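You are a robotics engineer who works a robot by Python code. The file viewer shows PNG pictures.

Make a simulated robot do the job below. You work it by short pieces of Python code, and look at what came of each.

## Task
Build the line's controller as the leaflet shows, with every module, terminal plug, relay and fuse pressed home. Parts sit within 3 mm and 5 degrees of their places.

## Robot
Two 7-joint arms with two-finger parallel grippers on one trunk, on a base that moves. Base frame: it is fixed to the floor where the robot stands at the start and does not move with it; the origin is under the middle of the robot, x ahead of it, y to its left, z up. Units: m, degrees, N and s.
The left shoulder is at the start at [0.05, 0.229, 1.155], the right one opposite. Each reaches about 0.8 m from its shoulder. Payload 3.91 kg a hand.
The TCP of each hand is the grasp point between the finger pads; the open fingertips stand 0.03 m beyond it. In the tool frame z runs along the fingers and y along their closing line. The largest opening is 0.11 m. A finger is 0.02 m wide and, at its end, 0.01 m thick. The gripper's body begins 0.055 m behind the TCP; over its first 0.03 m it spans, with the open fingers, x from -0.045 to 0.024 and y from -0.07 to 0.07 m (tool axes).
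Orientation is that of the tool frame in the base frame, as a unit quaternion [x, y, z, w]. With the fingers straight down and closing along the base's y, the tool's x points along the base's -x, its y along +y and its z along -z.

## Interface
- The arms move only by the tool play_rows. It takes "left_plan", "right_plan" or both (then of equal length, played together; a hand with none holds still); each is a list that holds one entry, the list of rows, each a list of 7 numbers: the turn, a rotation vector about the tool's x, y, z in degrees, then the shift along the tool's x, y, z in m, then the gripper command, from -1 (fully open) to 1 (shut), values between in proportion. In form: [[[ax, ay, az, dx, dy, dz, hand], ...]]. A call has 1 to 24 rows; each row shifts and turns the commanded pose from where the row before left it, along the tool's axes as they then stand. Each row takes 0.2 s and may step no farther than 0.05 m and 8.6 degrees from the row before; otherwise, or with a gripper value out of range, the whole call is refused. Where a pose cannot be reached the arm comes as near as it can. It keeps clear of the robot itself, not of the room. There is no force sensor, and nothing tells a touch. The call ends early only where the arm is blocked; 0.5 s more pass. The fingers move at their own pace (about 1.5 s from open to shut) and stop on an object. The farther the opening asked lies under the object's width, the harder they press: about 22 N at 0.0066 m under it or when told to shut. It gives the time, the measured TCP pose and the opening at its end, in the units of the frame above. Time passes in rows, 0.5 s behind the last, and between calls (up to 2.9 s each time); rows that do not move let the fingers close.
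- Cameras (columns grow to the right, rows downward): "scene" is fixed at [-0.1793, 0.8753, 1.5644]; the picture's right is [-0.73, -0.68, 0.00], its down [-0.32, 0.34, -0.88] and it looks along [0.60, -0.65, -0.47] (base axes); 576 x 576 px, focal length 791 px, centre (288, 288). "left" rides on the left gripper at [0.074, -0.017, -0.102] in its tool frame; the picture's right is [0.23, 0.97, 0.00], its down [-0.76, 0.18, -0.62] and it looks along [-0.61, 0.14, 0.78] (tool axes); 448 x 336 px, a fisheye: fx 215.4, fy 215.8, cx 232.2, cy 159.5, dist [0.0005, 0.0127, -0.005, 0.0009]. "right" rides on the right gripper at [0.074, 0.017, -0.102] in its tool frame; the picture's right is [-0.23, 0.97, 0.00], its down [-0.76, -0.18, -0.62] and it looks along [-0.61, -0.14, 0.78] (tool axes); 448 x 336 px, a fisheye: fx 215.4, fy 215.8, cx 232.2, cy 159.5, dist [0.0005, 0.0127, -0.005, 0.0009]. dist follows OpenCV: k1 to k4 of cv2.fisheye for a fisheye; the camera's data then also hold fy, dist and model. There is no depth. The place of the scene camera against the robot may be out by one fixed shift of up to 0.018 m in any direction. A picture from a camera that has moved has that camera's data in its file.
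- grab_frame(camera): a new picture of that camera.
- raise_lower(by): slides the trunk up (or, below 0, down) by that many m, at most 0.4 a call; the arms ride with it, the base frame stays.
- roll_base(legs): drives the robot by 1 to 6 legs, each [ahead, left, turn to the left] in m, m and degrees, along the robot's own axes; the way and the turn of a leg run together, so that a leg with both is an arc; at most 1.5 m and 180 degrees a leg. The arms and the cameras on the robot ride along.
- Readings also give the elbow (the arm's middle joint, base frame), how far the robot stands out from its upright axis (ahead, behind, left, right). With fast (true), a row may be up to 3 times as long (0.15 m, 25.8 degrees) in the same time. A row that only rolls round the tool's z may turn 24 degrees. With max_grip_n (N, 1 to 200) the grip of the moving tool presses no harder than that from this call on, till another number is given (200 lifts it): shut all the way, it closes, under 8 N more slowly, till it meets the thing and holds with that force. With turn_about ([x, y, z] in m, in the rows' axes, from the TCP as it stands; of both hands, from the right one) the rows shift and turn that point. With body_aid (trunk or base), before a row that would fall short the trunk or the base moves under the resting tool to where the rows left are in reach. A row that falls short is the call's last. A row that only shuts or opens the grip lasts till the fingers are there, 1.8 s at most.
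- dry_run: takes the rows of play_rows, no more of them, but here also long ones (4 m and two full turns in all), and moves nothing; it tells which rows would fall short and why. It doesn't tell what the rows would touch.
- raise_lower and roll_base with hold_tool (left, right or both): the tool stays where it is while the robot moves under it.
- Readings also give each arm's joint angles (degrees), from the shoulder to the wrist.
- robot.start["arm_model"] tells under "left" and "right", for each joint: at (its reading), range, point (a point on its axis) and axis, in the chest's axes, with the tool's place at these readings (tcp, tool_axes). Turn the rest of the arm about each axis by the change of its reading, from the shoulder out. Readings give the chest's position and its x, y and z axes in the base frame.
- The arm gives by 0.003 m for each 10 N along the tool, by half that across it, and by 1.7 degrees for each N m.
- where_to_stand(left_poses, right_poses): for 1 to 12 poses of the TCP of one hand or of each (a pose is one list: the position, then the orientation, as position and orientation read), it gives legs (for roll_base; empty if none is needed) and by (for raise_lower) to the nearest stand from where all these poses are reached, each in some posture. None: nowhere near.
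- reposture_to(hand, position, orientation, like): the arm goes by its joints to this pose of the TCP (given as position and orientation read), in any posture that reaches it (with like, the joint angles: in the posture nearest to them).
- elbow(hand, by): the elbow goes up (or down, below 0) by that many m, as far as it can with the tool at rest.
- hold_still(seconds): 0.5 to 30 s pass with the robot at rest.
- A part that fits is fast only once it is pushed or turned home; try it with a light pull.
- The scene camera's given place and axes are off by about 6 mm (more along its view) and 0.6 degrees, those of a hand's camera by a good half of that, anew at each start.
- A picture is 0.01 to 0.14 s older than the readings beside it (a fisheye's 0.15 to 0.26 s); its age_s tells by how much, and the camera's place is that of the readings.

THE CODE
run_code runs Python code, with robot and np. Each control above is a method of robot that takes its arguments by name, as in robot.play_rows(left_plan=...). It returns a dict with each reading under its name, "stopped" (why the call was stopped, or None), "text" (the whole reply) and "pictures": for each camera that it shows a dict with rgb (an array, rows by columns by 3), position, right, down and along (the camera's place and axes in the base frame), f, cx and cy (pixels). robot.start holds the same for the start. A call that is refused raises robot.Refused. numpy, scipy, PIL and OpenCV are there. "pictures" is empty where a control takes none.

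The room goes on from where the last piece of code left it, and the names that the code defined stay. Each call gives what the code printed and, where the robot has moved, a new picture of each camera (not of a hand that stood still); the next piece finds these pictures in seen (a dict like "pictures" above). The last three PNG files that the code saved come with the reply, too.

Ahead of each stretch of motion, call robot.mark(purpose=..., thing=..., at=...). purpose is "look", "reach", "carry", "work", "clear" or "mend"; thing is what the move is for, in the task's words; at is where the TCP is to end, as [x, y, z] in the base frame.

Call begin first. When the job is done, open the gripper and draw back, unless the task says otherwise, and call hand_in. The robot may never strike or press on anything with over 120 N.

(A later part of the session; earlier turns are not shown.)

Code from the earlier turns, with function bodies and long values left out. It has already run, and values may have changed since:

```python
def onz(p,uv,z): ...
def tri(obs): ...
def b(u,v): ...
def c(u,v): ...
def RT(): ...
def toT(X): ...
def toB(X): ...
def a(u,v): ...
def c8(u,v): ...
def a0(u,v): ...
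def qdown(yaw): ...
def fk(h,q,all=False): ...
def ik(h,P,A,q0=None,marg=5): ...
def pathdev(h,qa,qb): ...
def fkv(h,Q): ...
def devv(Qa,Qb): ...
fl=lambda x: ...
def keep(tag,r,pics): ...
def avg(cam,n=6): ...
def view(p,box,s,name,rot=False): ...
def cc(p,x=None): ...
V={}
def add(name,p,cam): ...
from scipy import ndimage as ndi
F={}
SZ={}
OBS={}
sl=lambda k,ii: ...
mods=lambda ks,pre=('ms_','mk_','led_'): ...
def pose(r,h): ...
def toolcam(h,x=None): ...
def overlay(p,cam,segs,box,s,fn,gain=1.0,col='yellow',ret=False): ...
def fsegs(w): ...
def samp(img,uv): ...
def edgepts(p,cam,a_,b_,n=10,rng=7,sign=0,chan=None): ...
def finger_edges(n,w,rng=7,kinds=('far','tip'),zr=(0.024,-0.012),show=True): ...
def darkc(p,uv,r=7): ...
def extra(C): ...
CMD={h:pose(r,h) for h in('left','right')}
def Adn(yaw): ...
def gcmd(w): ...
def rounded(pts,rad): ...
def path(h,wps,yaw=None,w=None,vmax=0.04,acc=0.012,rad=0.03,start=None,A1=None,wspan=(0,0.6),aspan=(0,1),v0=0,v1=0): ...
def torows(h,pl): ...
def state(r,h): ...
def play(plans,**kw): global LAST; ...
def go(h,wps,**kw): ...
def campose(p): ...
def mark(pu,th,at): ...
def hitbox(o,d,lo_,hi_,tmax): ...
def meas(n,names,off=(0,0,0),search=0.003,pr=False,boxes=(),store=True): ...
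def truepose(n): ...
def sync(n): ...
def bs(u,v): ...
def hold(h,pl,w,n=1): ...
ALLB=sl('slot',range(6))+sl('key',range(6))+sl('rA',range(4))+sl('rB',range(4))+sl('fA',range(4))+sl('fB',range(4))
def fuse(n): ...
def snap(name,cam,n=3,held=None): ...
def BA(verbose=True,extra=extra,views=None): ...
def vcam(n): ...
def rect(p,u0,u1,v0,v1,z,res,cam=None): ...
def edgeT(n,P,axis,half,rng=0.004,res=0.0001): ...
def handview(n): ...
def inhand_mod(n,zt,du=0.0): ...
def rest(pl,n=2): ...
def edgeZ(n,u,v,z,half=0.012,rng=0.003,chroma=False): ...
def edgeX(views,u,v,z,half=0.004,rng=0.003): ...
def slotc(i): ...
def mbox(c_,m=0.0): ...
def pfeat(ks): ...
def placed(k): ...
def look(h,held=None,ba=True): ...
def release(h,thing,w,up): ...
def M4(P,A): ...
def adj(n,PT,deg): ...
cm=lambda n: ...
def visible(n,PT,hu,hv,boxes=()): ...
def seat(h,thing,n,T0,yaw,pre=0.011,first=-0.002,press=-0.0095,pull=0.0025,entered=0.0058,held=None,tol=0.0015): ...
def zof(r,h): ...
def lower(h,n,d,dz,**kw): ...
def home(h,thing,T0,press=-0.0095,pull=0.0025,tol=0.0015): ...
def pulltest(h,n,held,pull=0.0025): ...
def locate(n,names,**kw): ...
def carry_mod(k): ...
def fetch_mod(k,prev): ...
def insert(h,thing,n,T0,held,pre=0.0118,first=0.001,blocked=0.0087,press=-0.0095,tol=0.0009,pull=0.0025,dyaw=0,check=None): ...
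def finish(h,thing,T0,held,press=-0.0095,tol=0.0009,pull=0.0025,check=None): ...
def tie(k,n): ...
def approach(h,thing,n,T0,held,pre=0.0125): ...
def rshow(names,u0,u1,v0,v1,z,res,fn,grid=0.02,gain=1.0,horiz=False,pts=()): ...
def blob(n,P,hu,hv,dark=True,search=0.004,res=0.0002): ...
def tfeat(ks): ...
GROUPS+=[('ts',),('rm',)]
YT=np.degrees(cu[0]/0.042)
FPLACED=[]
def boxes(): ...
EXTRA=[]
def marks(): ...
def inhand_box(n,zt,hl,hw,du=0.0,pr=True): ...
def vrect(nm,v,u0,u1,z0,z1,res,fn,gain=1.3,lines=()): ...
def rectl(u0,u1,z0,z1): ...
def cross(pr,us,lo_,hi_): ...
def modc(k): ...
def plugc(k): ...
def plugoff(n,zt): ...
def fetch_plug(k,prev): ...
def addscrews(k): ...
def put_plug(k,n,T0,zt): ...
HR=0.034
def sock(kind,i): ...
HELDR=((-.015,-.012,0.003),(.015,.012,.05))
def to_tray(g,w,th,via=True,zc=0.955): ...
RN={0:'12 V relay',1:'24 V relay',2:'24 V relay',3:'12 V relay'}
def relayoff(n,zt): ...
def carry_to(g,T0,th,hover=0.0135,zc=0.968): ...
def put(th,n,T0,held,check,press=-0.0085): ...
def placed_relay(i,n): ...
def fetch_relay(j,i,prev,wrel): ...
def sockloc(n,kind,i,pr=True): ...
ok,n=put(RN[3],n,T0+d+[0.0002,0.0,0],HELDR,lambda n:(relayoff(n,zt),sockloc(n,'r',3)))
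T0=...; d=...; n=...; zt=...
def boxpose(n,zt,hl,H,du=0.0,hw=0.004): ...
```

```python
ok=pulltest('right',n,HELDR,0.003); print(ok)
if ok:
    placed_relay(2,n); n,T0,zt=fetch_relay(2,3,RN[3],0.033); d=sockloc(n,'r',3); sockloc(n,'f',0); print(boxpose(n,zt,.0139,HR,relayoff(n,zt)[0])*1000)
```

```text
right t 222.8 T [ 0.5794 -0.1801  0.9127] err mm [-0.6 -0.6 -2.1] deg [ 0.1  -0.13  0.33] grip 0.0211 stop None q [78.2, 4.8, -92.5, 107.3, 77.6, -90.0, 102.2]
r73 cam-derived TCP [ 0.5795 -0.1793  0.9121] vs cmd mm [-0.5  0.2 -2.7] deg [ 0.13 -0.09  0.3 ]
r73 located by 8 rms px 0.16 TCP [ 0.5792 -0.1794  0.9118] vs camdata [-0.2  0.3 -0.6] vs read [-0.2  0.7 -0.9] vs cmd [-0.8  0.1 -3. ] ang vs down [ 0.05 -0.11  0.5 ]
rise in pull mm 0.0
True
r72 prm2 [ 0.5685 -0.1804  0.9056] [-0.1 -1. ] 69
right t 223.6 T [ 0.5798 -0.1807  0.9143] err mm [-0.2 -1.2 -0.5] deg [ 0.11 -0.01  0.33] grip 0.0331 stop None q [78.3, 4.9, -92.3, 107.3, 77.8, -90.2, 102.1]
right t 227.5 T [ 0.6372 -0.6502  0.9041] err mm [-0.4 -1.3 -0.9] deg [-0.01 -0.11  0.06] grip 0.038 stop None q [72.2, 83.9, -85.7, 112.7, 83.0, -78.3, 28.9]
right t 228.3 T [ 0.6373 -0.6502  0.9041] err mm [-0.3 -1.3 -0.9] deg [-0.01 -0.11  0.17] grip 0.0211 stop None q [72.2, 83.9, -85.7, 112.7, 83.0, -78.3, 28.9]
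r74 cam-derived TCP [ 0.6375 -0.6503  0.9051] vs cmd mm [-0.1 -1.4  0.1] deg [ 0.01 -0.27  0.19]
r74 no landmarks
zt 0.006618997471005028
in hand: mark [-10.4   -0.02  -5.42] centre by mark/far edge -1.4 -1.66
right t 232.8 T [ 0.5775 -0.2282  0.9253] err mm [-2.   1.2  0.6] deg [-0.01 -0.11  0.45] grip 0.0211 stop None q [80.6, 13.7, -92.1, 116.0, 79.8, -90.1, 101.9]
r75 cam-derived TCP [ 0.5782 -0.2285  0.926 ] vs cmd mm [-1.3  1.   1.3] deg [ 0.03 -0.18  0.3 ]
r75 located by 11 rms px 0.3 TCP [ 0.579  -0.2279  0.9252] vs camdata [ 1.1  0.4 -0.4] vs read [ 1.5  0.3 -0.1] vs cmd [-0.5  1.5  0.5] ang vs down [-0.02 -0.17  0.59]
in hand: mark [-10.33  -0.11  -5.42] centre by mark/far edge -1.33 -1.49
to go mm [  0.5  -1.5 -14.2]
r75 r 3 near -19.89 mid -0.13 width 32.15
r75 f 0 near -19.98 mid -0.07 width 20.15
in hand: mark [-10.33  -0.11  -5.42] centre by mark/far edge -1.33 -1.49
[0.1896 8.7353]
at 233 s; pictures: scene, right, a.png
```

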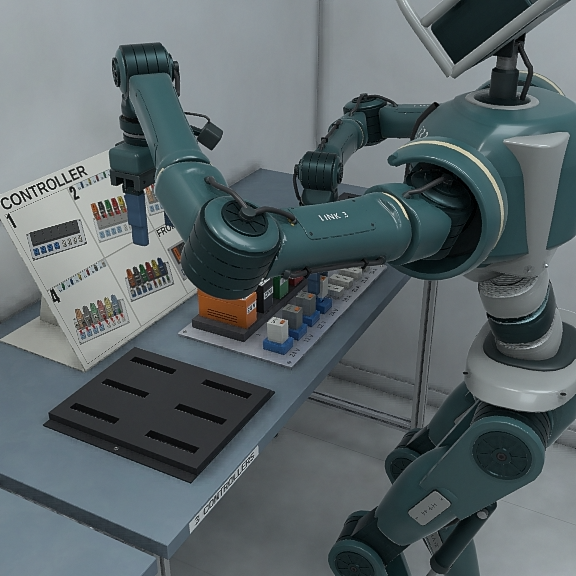

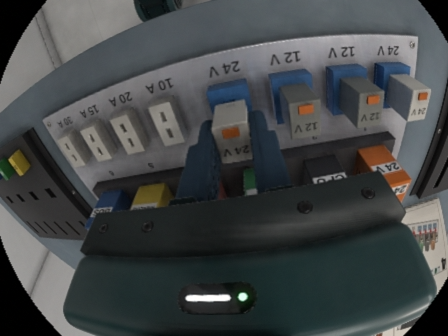

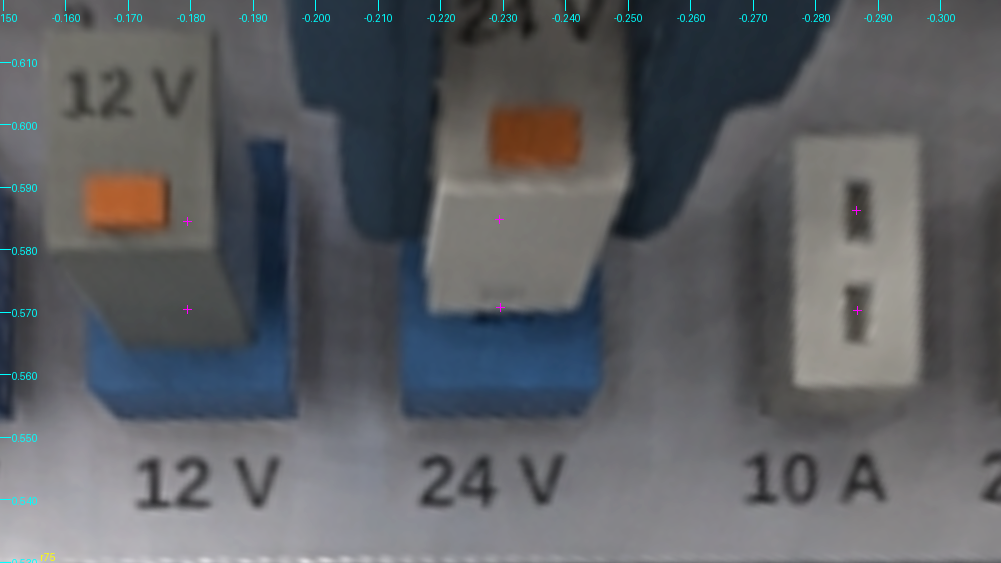

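```python
ok,n=put(RN[2],n,T0+d+[0.0002,0.0001,0],HELDR,lambda n:(relayoff(n,zt),print('top z',toT(truepose(n)[0])[2]-boxpose(n,zt,.0139,HR,-.0014)[1])))
rshow(['r74','r69','r65'],0.54,0.595,-0.735,-0.505,0.8842,0.00018,'b.png',grid=0.01,gain=1.2)
```

```text
right t 234.3 T [ 0.578  -0.2301  0.9162] err mm [-1.5 -0.6  3.9] deg [ 0.34 -0.04  0.45] grip 0.0211 stop None q [79.6, 14.3, -92.8, 115.9, 78.6, -89.2, 101.3]
above seat 4.9
right t 235.4 T [ 0.5787 -0.2301  0.9127] err mm [-0.8 -0.6  9.9] deg [ 0.21 -0.14  0.33] grip 0.0211 stop None q [79.2, 14.3, -93.3, 115.7, 77.8, -88.9, 101.2]
r76 cam-derived TCP [ 0.5778 -0.2305  0.9127] vs cmd mm [-1.8 -1.   9.9] deg [ 0.23 -0.25  0.39]
r76 located by 10 rms px 0.28 TCP [ 0.5784 -0.2297  0.9124] vs camdata [ 0.1  0.6 -0.3] vs read [-0.4  0.4 -0.3] vs cmd [-1.2 -0.2  9.6] ang vs down [ 0.36 -0.22  0.58]
pressed; TCP vs seat mm [-1.2 -0.2  1.1]
in hand: mark [-10.33  -0.07  -5.42] centre by mark/far edge -1.33 -1.56
top z 0.9031975874595628
NOT HOME
24 V relay False
at 235 s; pictures: scene, right, b.png
```

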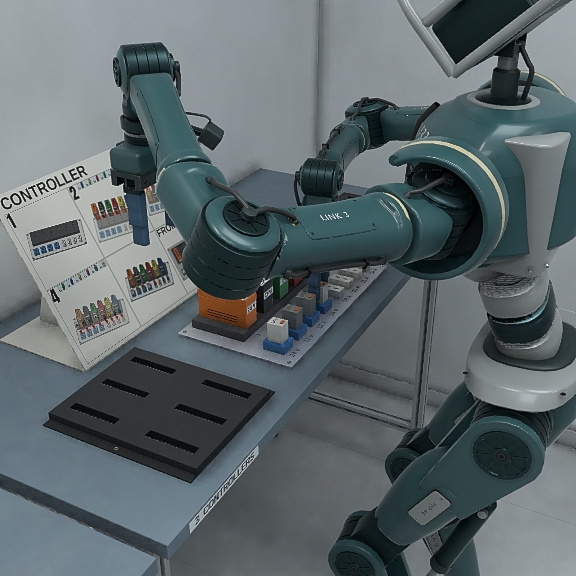

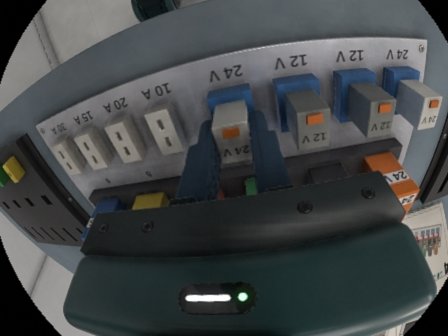

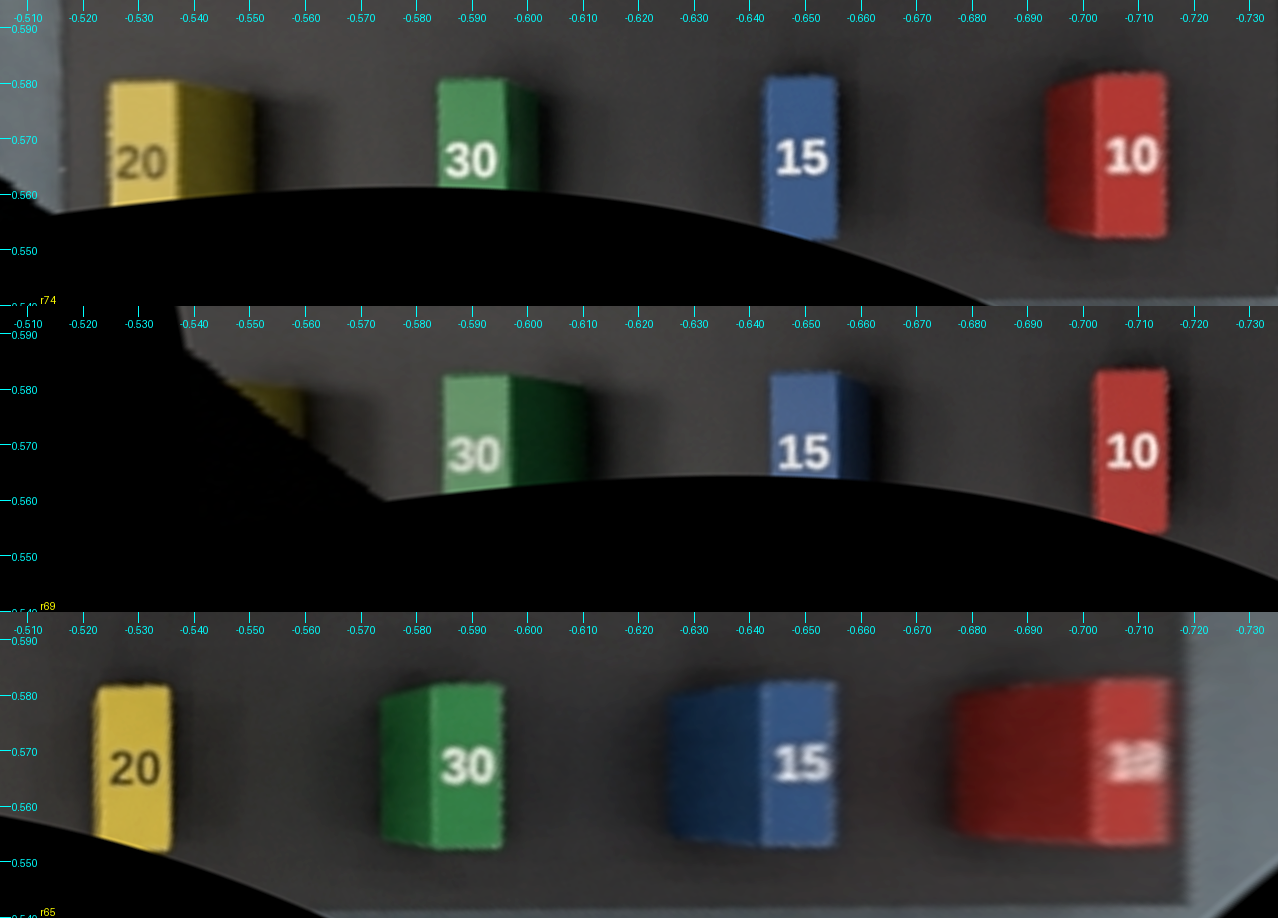

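```python
ok=pulltest('right',n,HELDR,0.003); print(ok); assert ok
placed_relay(3,n)
FN={0:'yellow 20 A fuse',1:'green 30 A fuse',2:'blue 15 A fuse',3:'red 10 A fuse'}; HF=0.020; ZF=0.8842
FC={j:np.array([0.5668+0.0005*j,-0.5294-0.06*j,ZF]) for j in range(4)}; FTRAY={0,1,2,3}
GROUPS.append(('fl',))
for j in range(4): F['fl%d'%j]=FC[j].copy(); SZ['fl%d'%j]=(0.003,0.0038,j==0)
def labelblob(n,P,dark):
    im,us,vs=rect(V[n],P[0]-.008,P[0]+.008,P[1]-.008,P[1]+.008,P[2],.0002); return im
_blob=blob
for m in('r2','r61','r65','r69','r74'):
    print(m,{k:np.round((x-FC[int(k[-1])])[:2]*1000,1) for k,x in meas(m,sl('fl',(1,2,3))).items()})
BA(verbose=False); print([F['fl%d'%j] for j in(1,2,3)])
_marks=marks
def marks(): return _marks()+sl('fl',FTRAY-{0})
HELDF=((-.016,-.0075,0.011),(.016,.0075,.046))
def fuseoff(n,zt):
    en,ef=inhand_box(n,zt,.015,.0065); c_=(en+ef)/2; bp=boxpose(n,zt,.015,HF,c_,.0025); print('  boxpose',np.round(bp*1000,2))
    return np.array([c_,0,-zt]),bp
def fetch_fuse(j,i,prev,wrel):
    th=FN[j]; release('right',prev,wrel,0.955)
    g=FC[j]+[0,0,0.0145]; r=to_tray(g,0.030,th,via=False,zc=0.955); assert abs(r['right_grip_width']-0.0125)<0.002
    n=look('right',None,ba=False); FTRAY.discard(j)
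    for key in [x for x in OBS if x[0]==n]: OBS.pop(key)
    P=truepose(n)[0]; zt=toT(P)[2]-ZF; print('zt',zt); off,bp=fuseoff(n,zt); T0=sock('f',i)+[0,0,HF]-off
    rshow(['H'],-0.035,0.035,-0.035,0.035,-zt,0.0001,'b.png',grid=0.005,gain=1.2)
    CMD['right']=((P+CMD['right'][0])/2,CMD['right'][1]); carry_to(toT(CMD['right'][0]),T0,th,zc=0.955)
    n=look('right',HELDF); off,bp=fuseoff(n,zt); T0=sock('f',i)+[0,0,HF]-off; print('to go mm',np.round((T0-toT(truepose(n)[0]))*1000,1))
    c_=sock('f',i); rshow([n],0.53,0.62,c_[1]-.08,c_[1]+.08,c_[2],0.00016,'a.png',grid=0.01,gain=1.1,pts=[F[f] for f in ALLB])
    return n,T0,zt
def to_tray(g,w,th,via=False,zc=0.955):
    P=toT(CMD['right'][0]); mark('reach',th,g)
    pl=path('right',[(P[0],P[1],zc),(g[0],g[1],zc),g],yaw=YT,w=w,wspan=(.15,.5),rad=[0.02,0.035],vmax=0.048,acc=0.007)
    t=robot.dry_run(right_plan=[torows('right',pl[:24])])['text']; assert 'every row' in t,t
    r=play({'right':pl}); e=toT(pose(r,'right')[0])-g
    assert np.abs(e).max()<0.0045,e
    return play({'right':hold('right',[],0.0)})
n,T0,zt=fetch_fuse(3,0,RN[2],0.033); d=sockloc(n,'f',0); sockloc(n,'f',1)
```

```text
right t 236.3 T [ 0.5789 -0.2302  0.9128] err mm [-0.7 -0.7 -2.6] deg [0.47 0.06 0.33] grip 0.0211 stop None q [79.2, 14.4, -93.1, 115.9, 78.0, -89.0, 101.3]
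r77 cam-derived TCP [ 0.5784 -0.2292  0.9122] vs cmd mm [-1.1  0.3 -3.1] deg [ 0.36 -0.04  0.42]
r77 located by 10 rms px 0.32 TCP [ 0.5785 -0.2297  0.9124] vs camdata [-0.2  0.  -0.1] vs read [-0.4  0.6 -0.4] vs cmd [-1.1 -0.2 -3. ] ang vs down [ 0.37 -0.03  0.62]
rise in pull mm 0.0
True
r76 prm3 [ 0.5689 -0.2307  0.9057] [ 0.  -1.2] 77
r2 {'fl1': array([ 0.7, -0.7]), 'fl2': array([ 0.6, -0.8]), 'fl3': array([ 0.3, -0.8])}
r61 {'fl1': array([-0.3, -0.5]), 'fl2': array([-0.5, -0.9]), 'fl3': array([-0.8, -1.2])}
r65 {'fl1': array([-0.2, -0.7]), 'fl2': array([-0.4, -1.4])}
r69 {'fl3': array([-0.9, -0. ])}
r74 {'fl2': array([-1.1, -0.2]), 'fl3': array([-1.2,  0.3])}
[array([ 0.567 , -0.5896,  0.8849]), array([ 0.5673, -0.6497,  0.8849]), array([ 0.5675, -0.7093,  0.8849])]
right t 237.1 T [ 0.5785 -0.2317  0.9154] err mm [-1.  -2.2  0. ] deg [-0.03 -0.23 -0.12] grip 0.0328 stop None q [79.5, 14.3, -92.9, 115.9, 78.2, -89.6, 101.9]
right t 241.2 T [ 0.5695 -0.7121  0.8969] err mm [ 1.2 -2.7 -1.8] deg [ 0.11 -0.01  0.06] grip 0.0313 stop None q [71.5, 99.5, -89.6, 116.6, 84.7, -72.6, 17.2]
right t 242.0 T [ 0.5705 -0.7114  0.897 ] err mm [ 2.2 -2.  -1.7] deg [ 0.23 -0.03  0.06] grip 0.0122 stop None q [71.5, 99.5, -89.6, 116.6, 84.8, -72.6, 17.3]
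r78 cam-derived TCP [ 0.5695 -0.7102  0.8979] vs cmd mm [ 1.2 -0.8 -0.8] deg [ 0.17 -0.22  0.25]
r78 located by 2 rms px 0.02 TCP [ 0.5702 -0.7103  0.8979] vs camdata [0.1 0.5 0.5] vs read [-0.4  1.1  0.9] vs cmd [ 1.9 -0.9 -0.8] ang vs down [ 0.2  -0.16  0.63]
zt 0.013725435212935788
in hand: near -16.8 far 13.27 len 30.06 centre -1.77 sides 6.44 -6.27
  boxpose [-1.55 14.27]
right t 246.3 T [ 0.5793 -0.2871  0.9186] err mm [-0.7 -0.5  0.9] deg [-0.1   0.13 -0.01] grip 0.0122 stop None q [79.8, 25.4, -92.7, 123.8, 78.5, -89.4, 98.7]
r79 cam-derived TCP [ 0.5791 -0.2867  0.9181] vs cmd mm [-0.9 -0.1  0.4] deg [-0.18 -0.03 -0.14]
r79 located by 8 rms px 0.3 TCP [ 0.5787 -0.2872  0.9186] vs camdata [-0.5 -0.3  0.2] vs read [-0.6 -0.1 -0. ] vs cmd [-1.3 -0.6  0.9] ang vs down [-0.1   0.04  0.14]
in hand: near -16.02 far 13.53 len 29.54 centre -1.25 sides 7.02 -6.46
  boxpose [-0.33 16.47]
to go mm [  0.7   0.6 -14.2]
r79 f 0 near -20.25 mid 0.01 width 20.05
r79 f 1 near -20.2 mid -0.15 width 20.3
at 246 s; pictures: scene, right, b.png, a.png
```

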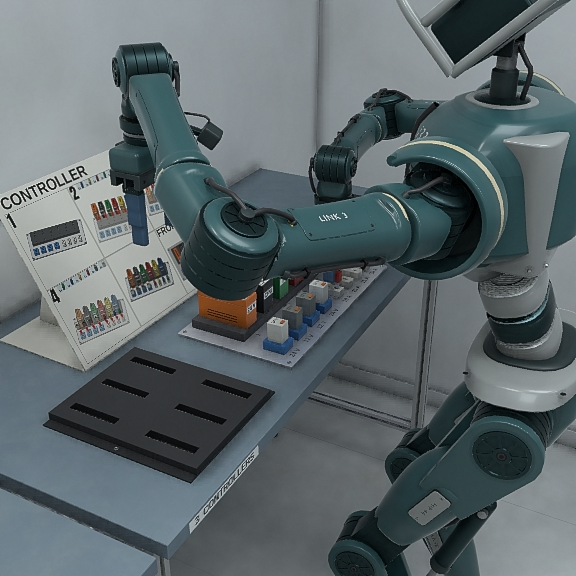

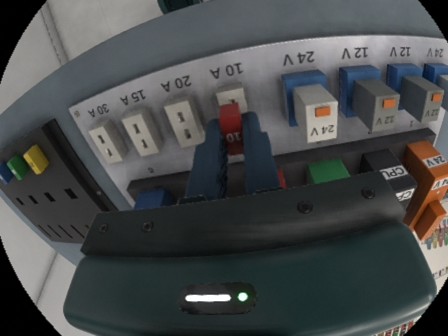

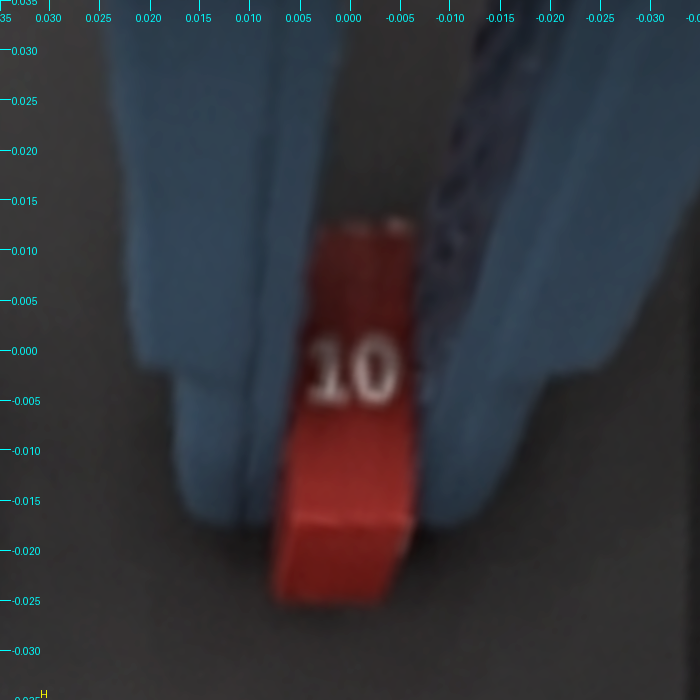

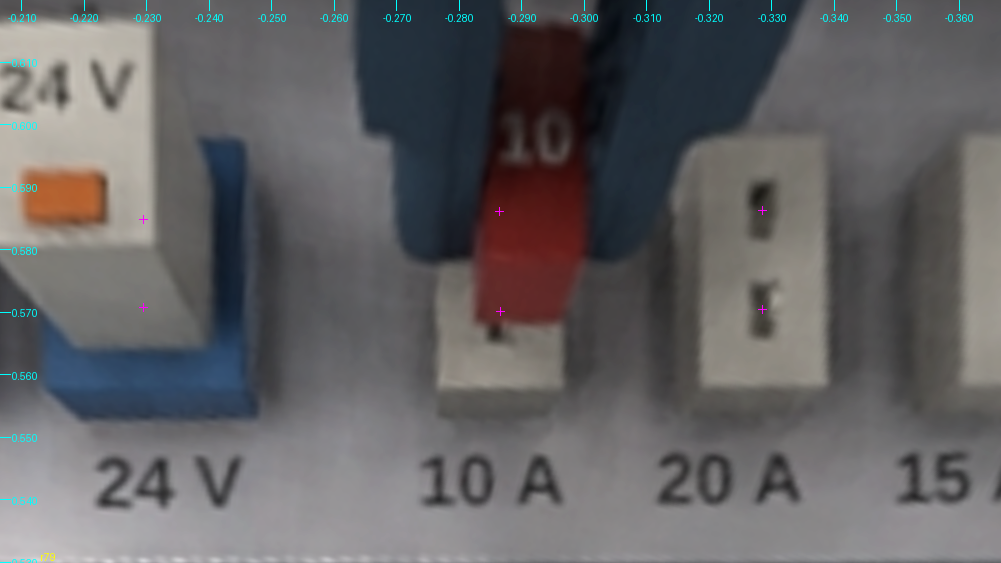

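```python
def cmp_hand(a_,b_,zt,fn='b.png'):
    for m,nm in((a_,'H1'),(b_,'H2')):
        handview(m); V[nm]=V['H']; lb=blob('H',(-0.0015,0,-zt),.003,.0038,False,.003)[1]; print(m,'label',np.round(lb*1000,2))
    rshow(['H1','H2'],-0.032,0.02,-0.02,0.02,-zt,0.00007,fn,grid=0.005,gain=1.6,horiz=True)
cmp_hand('r78','r79',zt)
```

```text
r78 label [ -2.79  -1.   -13.73]
r79 label [ -2.84  -0.66 -13.73]
at 246 s; pictures: b.png
```

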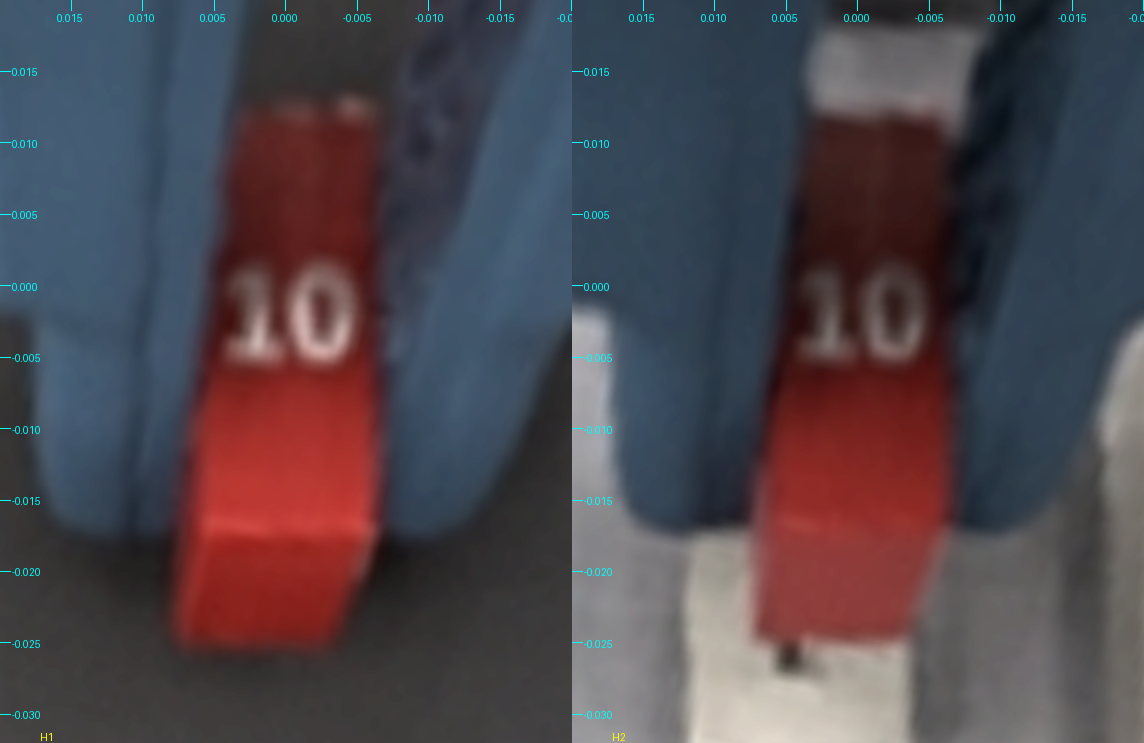

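```python
def labelu(n,zt,dark,du=0.0):
    handview(n); im,us,vs=rect(V['H'],du-.008,du+.008,-.0042,.003,-zt,.0001,vcam('H')); im=im.astype(float)
    g=im[...,1] if dark else im.min(2)
    pr=g.std(1)/(im.max(2).mean(1)+15); pr=ndi.gaussian_filter1d(pr,3); m=pr>pr.min()+0.35*(pr.max()-pr.min()); k=np.where(m)[0]
    return (us[k[0]]+us[k[-1]])/2,us[k[0]]-us[k[-1]]
print(labelu('r78',zt,False,-.002),labelu('r79',zt,False,-.002))
T0=sock('f',0)+[0.0020,0,HF+zt]+d+[0.0001,0,0]
ok,n=put(FN[3],n,T0,HELDF,lambda n:print(labelu(n,zt,False,-.002),sockloc(n,'f',0)))
```

```text
(np.float64(-0.00180000000000002), np.float64(0.0070000000000000175)) (np.float64(-0.00185000000000002), np.float64(0.006900000000000017))
right t 247.8 T [ 0.5808 -0.2865  0.9089] err mm [ 0.7 -0.   3.7] deg [ 0.34 -0.04  0.11] grip 0.0122 stop None q [78.6, 25.5, -93.5, 123.1, 76.8, -88.4, 97.8]
above seat 4.7
right t 248.9 T [ 0.5805 -0.2876  0.904 ] err mm [ 0.4 -1.1  8.3] deg [ 0.2  -0.26 -0.01] grip 0.0122 stop None q [78.1, 25.5, -93.9, 122.9, 75.9, -88.1, 97.8]
r80 cam-derived TCP [ 0.5804 -0.2859  0.9045] vs cmd mm [0.3 0.5 8.8] deg [ 0.11 -0.29  0.09]
r80 located by 7 rms px 0.29 TCP [ 0.5804 -0.2862  0.9044] vs camdata [-0.   0.5  0.2] vs read [-0.1  1.3  0.4] vs cmd [0.4 0.2 8.7] ang vs down [ 0.14 -0.29  0.2 ]
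pressed; TCP vs seat mm [0.4 0.2 0.2]
r80 f 0 near -20.14 mid 0.13 width 20.05
(np.float64(-0.0019000000000000202), np.float64(0.006800000000000017)) [-0.0001  0.0001  0.    ]
right t 249.8 T [ 0.5805 -0.2874  0.904 ] err mm [ 0.5 -0.9 -3.4] deg [ 0.    0.   -0.01] grip 0.0122 stop None q [78.2, 25.3, -93.8, 123.0, 76.2, -88.4, 98.0]
r81 cam-derived TCP [ 0.5809 -0.285   0.9045] vs cmd mm [ 0.8  1.5 -2.9] deg [-0.03 -0.15  0.02]
r81 located by 7 rms px 0.21 TCP [ 0.5804 -0.2862  0.9044] vs camdata [-0.3  0.   0.2] vs read [-0.2  1.2  0.4] vs cmd [ 0.3  0.3 -3. ] ang vs down [-0.02 -0.11  0.15]
rise in pull mm 0.0
red 10 A fuse True
at 250 s; pictures: scene, right
```

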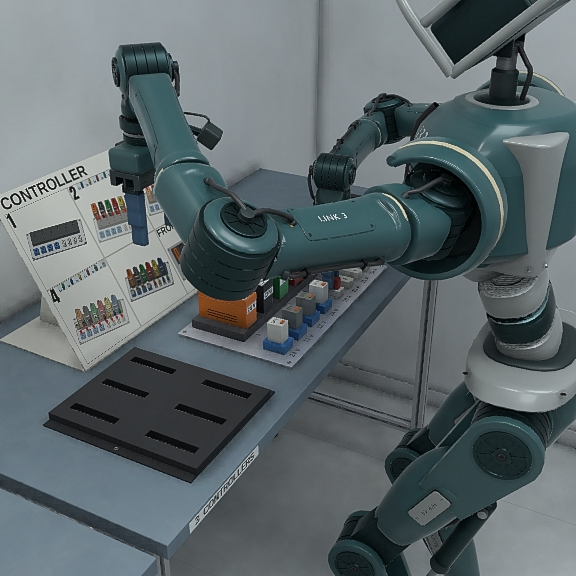

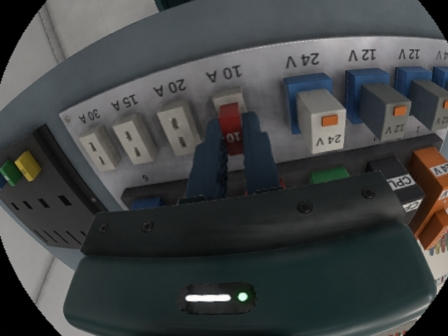

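```python
GROUPS.append(('pfl',))
def placed_fuse(i,j):
    FPLACED.append(i)
    if j!=0: f='pfl%d'%i; F[f]=sock('f',i)+[0,-0.0003,HF+0.0005]; SZ[f]=(0.003,0.0038,False); EXTRA.append(f)
placed_fuse(0,3)
def fetch_fuse(j,i,prev,wrel):
    th=FN[j]; release('right',prev,wrel,0.955)
    g=FC[j]+[-0.0005,0.0005,0.0148]; r=to_tray(g,0.030,th,zc=0.955); assert abs(r['right_grip_width']-0.0125)<0.002
    n=look('right',None,ba=False); FTRAY.discard(j); n0=n
    for key in [x for x in OBS if x[0]==n]: OBS.pop(key)
    P=truepose(n)[0]; zt=toT(P)[2]-ZF; print('zt',zt); off,bp=fuseoff(n,zt); lu=labelu(n,zt,j==0,off[0]); print('label',lu,'by map',FC[j][0]-toT(P)[0])
    off[0]=(off[0]+lu[0])/2; T0=sock('f',i)+[0,0,HF]-off
    CMD['right']=((P+CMD['right'][0])/2,CMD['right'][1]); carry_to(toT(CMD['right'][0]),T0,th,zc=0.955)
    n=look('right',HELDF); print('label',labelu(n,zt,j==0,off[0])); d=sockloc(n,'f',i); T0=sock('f',i)+[0,0,HF]-off+d; print('to go mm',np.round((T0-toT(truepose(n)[0]))*1000,1))
    for m,nm in((n0,'H1'),(n,'H2')): handview(m); V[nm]=V['H']
    rshow(['H1','H2'],-0.032,0.02,-0.02,0.02,-zt,0.00008,'b.png',grid=0.005,gain=1.4,horiz=True)
    return n,T0,zt,off
n,T0,zt,off=fetch_fuse(0,1,FN[3],0.025)
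```

```text
right t 250.4 T [ 0.5806 -0.2875  0.9071] err mm [ 0.5 -1.  -0.3] deg [ 0.    0.   -0.01] grip 0.0249 stop None q [78.4, 25.3, -93.6, 123.0, 76.5, -88.6, 98.0]
right t 253.7 T [ 0.5656 -0.5303  0.8991] err mm [-0.7 -1.4  0.1] deg [-0.   -0.   -0.17] grip 0.03 stop None q [73.9, 78.9, -92.8, 136.4, 74.2, -79.6, 58.7]
right t 254.4 T [ 0.5655 -0.5304  0.899 ] err mm [-0.8 -1.5  0. ] deg [-0.   -0.   -0.17] grip 0.0119 stop None q [73.9, 78.9, -92.8, 136.4, 74.2, -79.6, 58.7]
r82 cam-derived TCP [ 0.5655 -0.5298  0.8977] vs cmd mm [-0.8 -0.9 -1.3] deg [-0.13 -0.2  -0.26]
r82 located by 6 rms px 0.1 TCP [ 0.5657 -0.5298  0.8978] vs camdata [ 0.2  0.3 -0.6] vs read [ 0.2  0.6 -1.2] vs cmd [-0.6 -0.9 -1.2] ang vs down [-0.13 -0.12  0.26]
zt 0.01359076799106651
in hand: near -14.66 far 15.83 len 30.49 centre 0.59 sides 6.21 -6.44
  boxpose [ 2.01 15.09]
label (np.float64(0.0010356172978376755), np.float64(0.007099999999999957)) by map 0.001095988226434419
right t 257.9 T [ 0.5772 -0.329   0.9169] err mm [-0.4 -0.6 -0.6] deg [0.   0.   0.11] grip 0.0119 stop None q [78.7, 34.1, -92.5, 128.6, 77.2, -89.0, 94.6]
r83 cam-derived TCP [ 0.5772 -0.3279  0.9172] vs cmd mm [-0.5  0.6 -0.4] deg [ 0.02 -0.13  0.13]
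r83 located by 6 rms px 0.18 TCP [ 0.5784 -0.3279  0.9164] vs camdata [ 1.2  0.5 -0.6] vs read [ 1.2  1.1 -0.5] vs cmd [ 0.7  0.5 -1.1] ang vs down [ 0.03 -0.12  0.4 ]
label (np.float64(0.0010606172978377005), np.float64(0.007299999999999956))
r83 f 1 near -19.96 mid 0.13 width 20.13
to go mm [ -0.7  -0.5 -12.5]
at 258 s; pictures: scene, right, b.png
```

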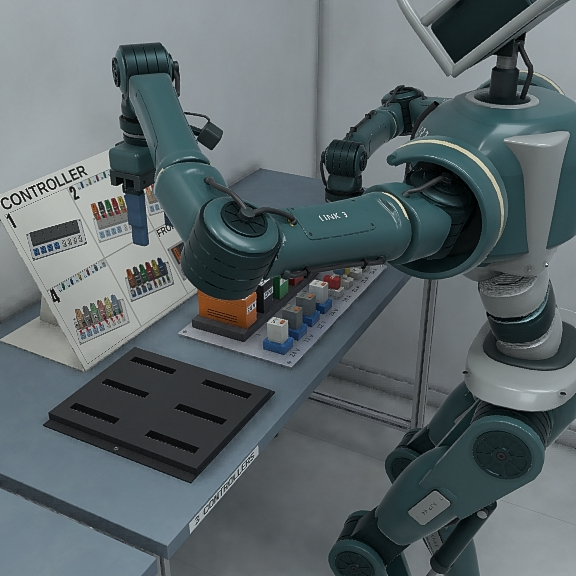

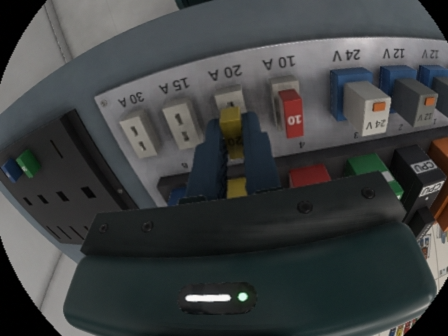

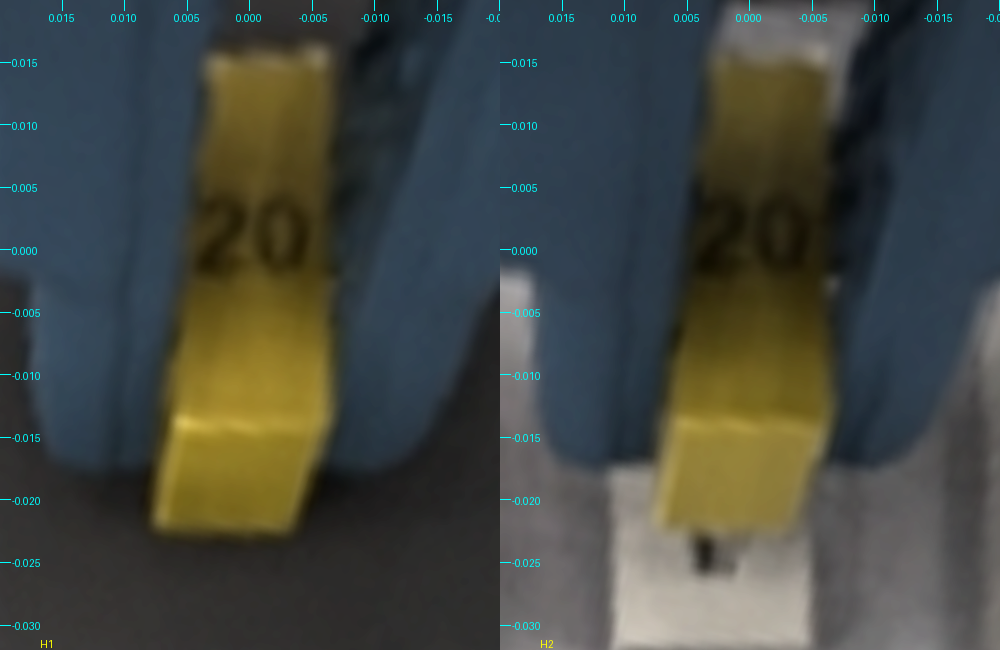

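```python
ok,n=put(FN[0],n,T0+[0.0002,0.0001,0],HELDF,lambda n:print(labelu(n,zt,True,off[0]),sockloc(n,'f',1)))
if ok:
    placed_fuse(1,0); n,T0,zt,off=fetch_fuse(2,2,FN[0],0.025)
```

```text
right t 259.1 T [ 0.5779 -0.3294  0.9091] err mm [ 0.1 -1.2  4. ] deg [ 0.21 -0.14  0.11] grip 0.0119 stop None q [77.8, 34.3, -93.2, 128.4, 75.8, -88.2, 94.3]
above seat 5.0
right t 260.2 T [ 0.577  -0.3287  0.9054] err mm [-0.8 -0.4  9.8] deg [ 0.2  -0.26  0.11] grip 0.0119 stop None q [78.1, 34.3, -94.5, 128.2, 75.2, -87.1, 94.4]
r84 cam-derived TCP [ 0.5756 -0.3288  0.904 ] vs cmd mm [-2.2 -0.5  8.5] deg [ 0.23 -0.14  0.16]
r84 located by 5 rms px 0.38 TCP [ 0.5776 -0.3282  0.9045] vs camdata [ 1.3  0.5 -0.2] vs read [ 0.6  0.4 -0.9] vs cmd [-0.2  0.   9. ] ang vs down [ 0.21 -0.19  0.44]
pressed; TCP vs seat mm [-0.2  0.   0.5]
r84 f 1 near -20.03 mid 0.38 width 20.44
(np.float64(0.0009106172978377014), np.float64(0.007799999999999953)) [-0.      0.0004  0.    ]
right t 261.2 T [ 0.5776 -0.3279  0.9051] err mm [-0.2  0.4 -2.4] deg [0.26 0.2  0.11] grip 0.0119 stop None q [78.2, 34.3, -94.2, 128.3, 75.7, -87.3, 94.4]
r85 cam-derived TCP [ 0.5773 -0.3292  0.9062] vs cmd mm [-0.5 -0.9 -1.3] deg [0.17 0.03 0.07]
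r85 located by 5 rms px 0.3 TCP [ 0.5777 -0.3282  0.9048] vs camdata [ 0.2  0.3 -0.9] vs read [ 0.1 -0.3 -0.3] vs cmd [-0.1  0.  -2.8] ang vs down [0.18 0.08 0.36]
rise in pull mm 0.2
yellow 20 A fuse True
right t 262.1 T [ 0.5787 -0.33    0.9079] err mm [ 0.9 -1.7  0.4] deg [-0.03 -0.23  0.22] grip 0.0249 stop None q [78.5, 34.3, -94.0, 128.5, 75.9, -87.8, 94.6]
right t 265.6 T [ 0.5679 -0.65    0.8988] err mm [ 0.6 -1.1 -0.2] deg [-0.03 -0.23 -0.05] grip 0.0299 stop None q [73.7, 96.0, -91.6, 125.8, 80.7, -74.5, 30.8]
right t 266.4 T [ 0.5679 -0.65    0.8989] err mm [ 0.6 -1.1 -0.1] deg [-0.03 -0.23 -0.17] grip 0.0119 stop None q [73.7, 96.0, -91.6, 125.8, 80.7, -74.6, 30.8]
r86 cam-derived TCP [ 0.5664 -0.6508  0.8991] vs cmd mm [-0.9 -1.9  0.1] deg [ 0.01 -0.22 -0.21]
r86 located by 1 rms px 0.0 TCP [ 0.5675 -0.65    0.8994] vs camdata [0.4 0.3 0.4] vs read [-0.4 -0.1  0.5] vs cmd [ 0.2 -1.1  0.4] ang vs down [-0.   -0.23  0.25]
zt 0.015155566302784362
in hand: near -15.53 far 15.06 len 30.58 centre -0.24 sides 6.08 -6.2
  boxpose [ 0.75 16.06]
label (np.float64(0.0005149810829268605), np.float64(0.006700000000000018)) by map 0.00027989475316025914
right t 270.1 T [ 0.5789 -0.3714  0.9185] err mm [ 0.4 -0.9 -0.6] deg [-0.03 -0.23  0.11] grip 0.0119 stop None q [78.8, 43.6, -92.0, 132.5, 77.3, -88.3, 89.0]
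r87 cam-derived TCP [ 0.5798 -0.3723  0.9176] vs cmd mm [ 1.3 -1.8 -1.5] deg [-0.06 -0.31  0.1 ]
r87 located by 4 rms px 0.28 TCP [ 0.5782 -0.3704  0.9189] vs camdata [-1.1  1.4  0.8] vs read [-0.6  0.9  0.4] vs cmd [-0.2  0.  -0.2] ang vs down [ 0.02 -0.26  0.21]
label (np.float64(0.0003399810829269167), np.float64(0.00659999999999996))
r87 f 2 near -20.24 mid 0.12 width 20.25
to go mm [ -0.3   0.2 -13. ]
at 270 s; pictures: scene, right, b.png
```

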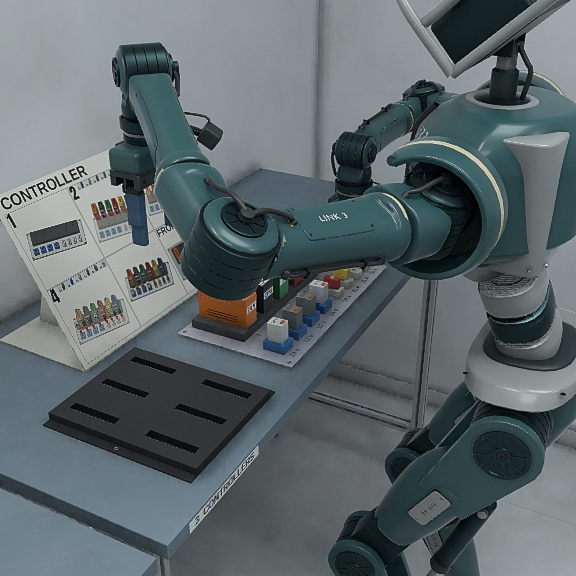

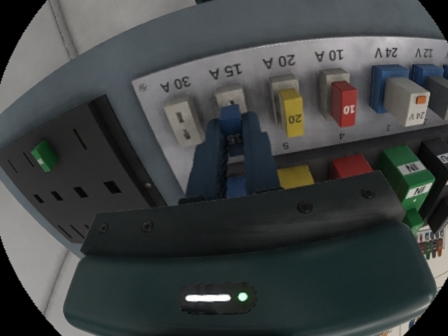

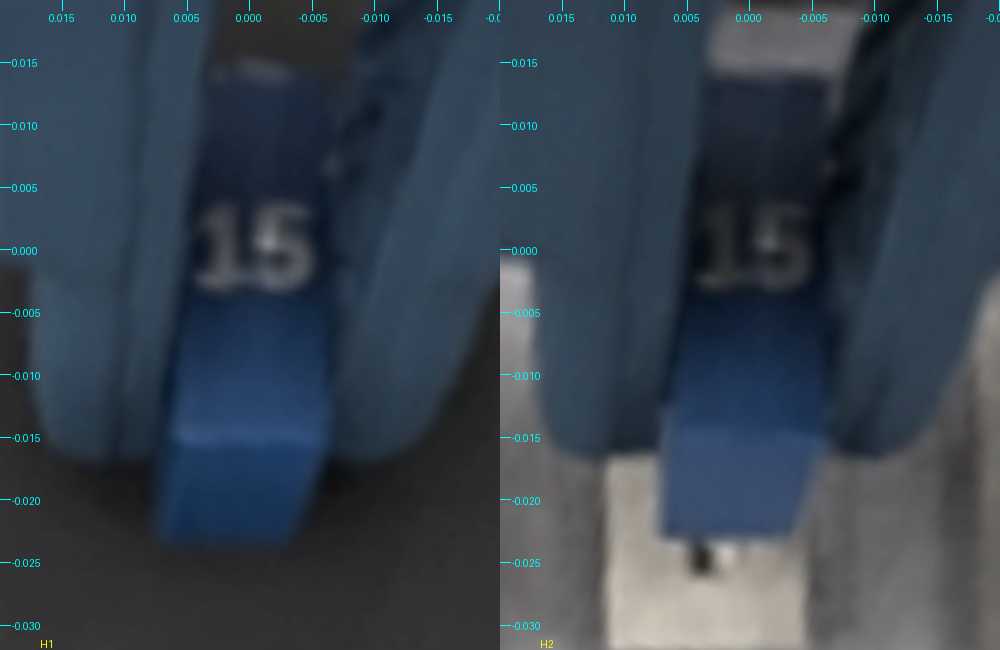

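```python
F['xs']=np.array([0.541,-0.4425,0.857]); SZ['xs']=(0.0022,0.0022,True)
F['xp']=np.array([0.6368,-0.5292,0.864]); SZ['xp']=(0.010,0.008,True)
ok,n=put(FN[2],n,T0+[0.0002,0.0001,0],HELDF,lambda n:print(labelu(n,zt,False,off[0]),sockloc(n,'f',2)))
if ok:
    placed_fuse(2,2); n,T0,zt,off=fetch_fuse(1,3,FN[2],0.025)
    rshow(['r87',n],0.52,0.62,-0.47,-0.30,sock('f',3)[2],0.00018,'a.png',grid=0.01,gain=1.2,pts=[F[f] for f in ALLB])
```

```text
right t 271.6 T [ 0.5796 -0.3693  0.9102] err mm [1.2 1.1 3.5] deg [-0.04 -0.34  0.22] grip 0.0119 stop None q [77.8, 43.3, -92.8, 132.1, 75.7, -87.7, 89.0]
above seat 4.5
right t 272.7 T [ 0.579  -0.3709  0.9065] err mm [ 0.6 -0.5  9.3] deg [-0.03 -0.23  0.11] grip 0.0119 stop None q [77.1, 43.3, -93.1, 131.8, 74.8, -87.3, 88.8]
r88 cam-derived TCP [ 0.5775 -0.3697  0.9048] vs cmd mm [-0.8  0.7  7.7] deg [ 0.02 -0.42  0.03]
r88 located by 3 rms px 0.1 TCP [ 0.5786 -0.3703  0.9059] vs camdata [0.3 0.  0.2] vs read [-0.5  0.6 -0.6] vs cmd [0.2 0.1 8.7] ang vs down [ 0.04 -0.36  0.23]
pressed; TCP vs seat mm [0.2 0.1 0.2]
r88 f 2 near -20.28 mid 0.22 width 20.39
(np.float64(0.0013399810829269106), np.float64(0.004599999999999972)) [-0.0003  0.0002  0.    ]
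right t 273.7 T [ 0.5793 -0.3699  0.9078] err mm [ 0.9  0.4 -1.1] deg [ 0.1  -0.13  0.11] grip 0.0119 stop None q [77.7, 43.4, -94.0, 132.0, 74.7, -86.6, 89.1]
r89 cam-derived TCP [ 0.5778 -0.37    0.9066] vs cmd mm [-0.6  0.3 -2.3] deg [ 0.17 -0.37  0.1 ]
r89 located by 3 rms px 0.1 TCP [ 0.5784 -0.3705  0.906 ] vs camdata [-0.1 -0.5 -1.2] vs read [-0.8 -0.6 -1.8] vs cmd [ 0.  -0.2 -2.9] ang vs down [ 0.18 -0.28  0.2 ]
rise in pull mm 0.1
blue 15 A fuse True
right t 274.3 T [ 0.5784 -0.3718  0.91  ] err mm [-0.  -1.5  1.1] deg [ 0.09 -0.24  0.11] grip 0.0247 stop None q [77.9, 43.8, -93.7, 132.3, 75.2, -86.8, 88.9]
right t 277.4 T [ 0.5681 -0.5899  0.9   ] err mm [ 1.3 -1.   1. ] deg [-0.   -0.   -0.17] grip 0.0297 stop None q [72.3, 88.7, -90.7, 132.0, 77.1, -76.7, 44.6]
right t 278.2 T [ 0.5676 -0.5901  0.9   ] err mm [ 0.8 -1.2  1. ] deg [-0.11  0.01  0.06] grip 0.0121 stop None q [72.2, 88.8, -90.6, 132.0, 77.1, -76.7, 44.2]
r90 cam-derived TCP [ 0.5667 -0.5892  0.9007] vs cmd mm [-0.1 -0.3  1.7] deg [ 0.11 -0.1  -0.01]
r90 located by 2 rms px 0.03 TCP [ 0.5667 -0.5901  0.8993] vs camdata [-0.4 -0.5 -1.1] vs read [-0.9 -0.1 -0.7] vs cmd [-0.1 -1.2  0.3] ang vs down [ 0.02 -0.06  0.46]
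zt 0.015057002025725796
in hand: near -15.65 far 14.87 len 30.53 centre -0.39 sides 6.16 -6.34
  boxpose [ 0.93 16.4 ]
label (np.float64(1.0283915879398184e-05), np.float64(0.007200000000000019)) by map 0.0006042646360571169
right t 281.5 T [ 0.5804 -0.4138  0.92  ] err mm [ 1.4 -1.3  0.9] deg [-0.11  0.01  0.33] grip 0.0121 stop None q [78.4, 52.9, -91.6, 134.8, 77.4, -87.3, 81.7]
r91 cam-derived TCP [ 0.5795 -0.4121  0.9203] vs cmd mm [0.5 0.5 1.2] deg [ 0.07 -0.09  0.28]
r91 located by 2 rms px 0.11 TCP [ 0.5795 -0.4128  0.9198] vs camdata [-0.4  0.1 -0.4] vs read [-0.9  1.  -0.2] vs cmd [ 0.6 -0.3  0.7] ang vs down [ 0.04 -0.05  0.43]
label (np.float64(-0.00013971608412061218), np.float64(0.006700000000000017))
r91 f 3 near -20.19 mid -0.16 width 20.13
to go mm [ -0.8   0.  -14.5]
at 282 s; pictures: scene, right, b.png, a.png
```

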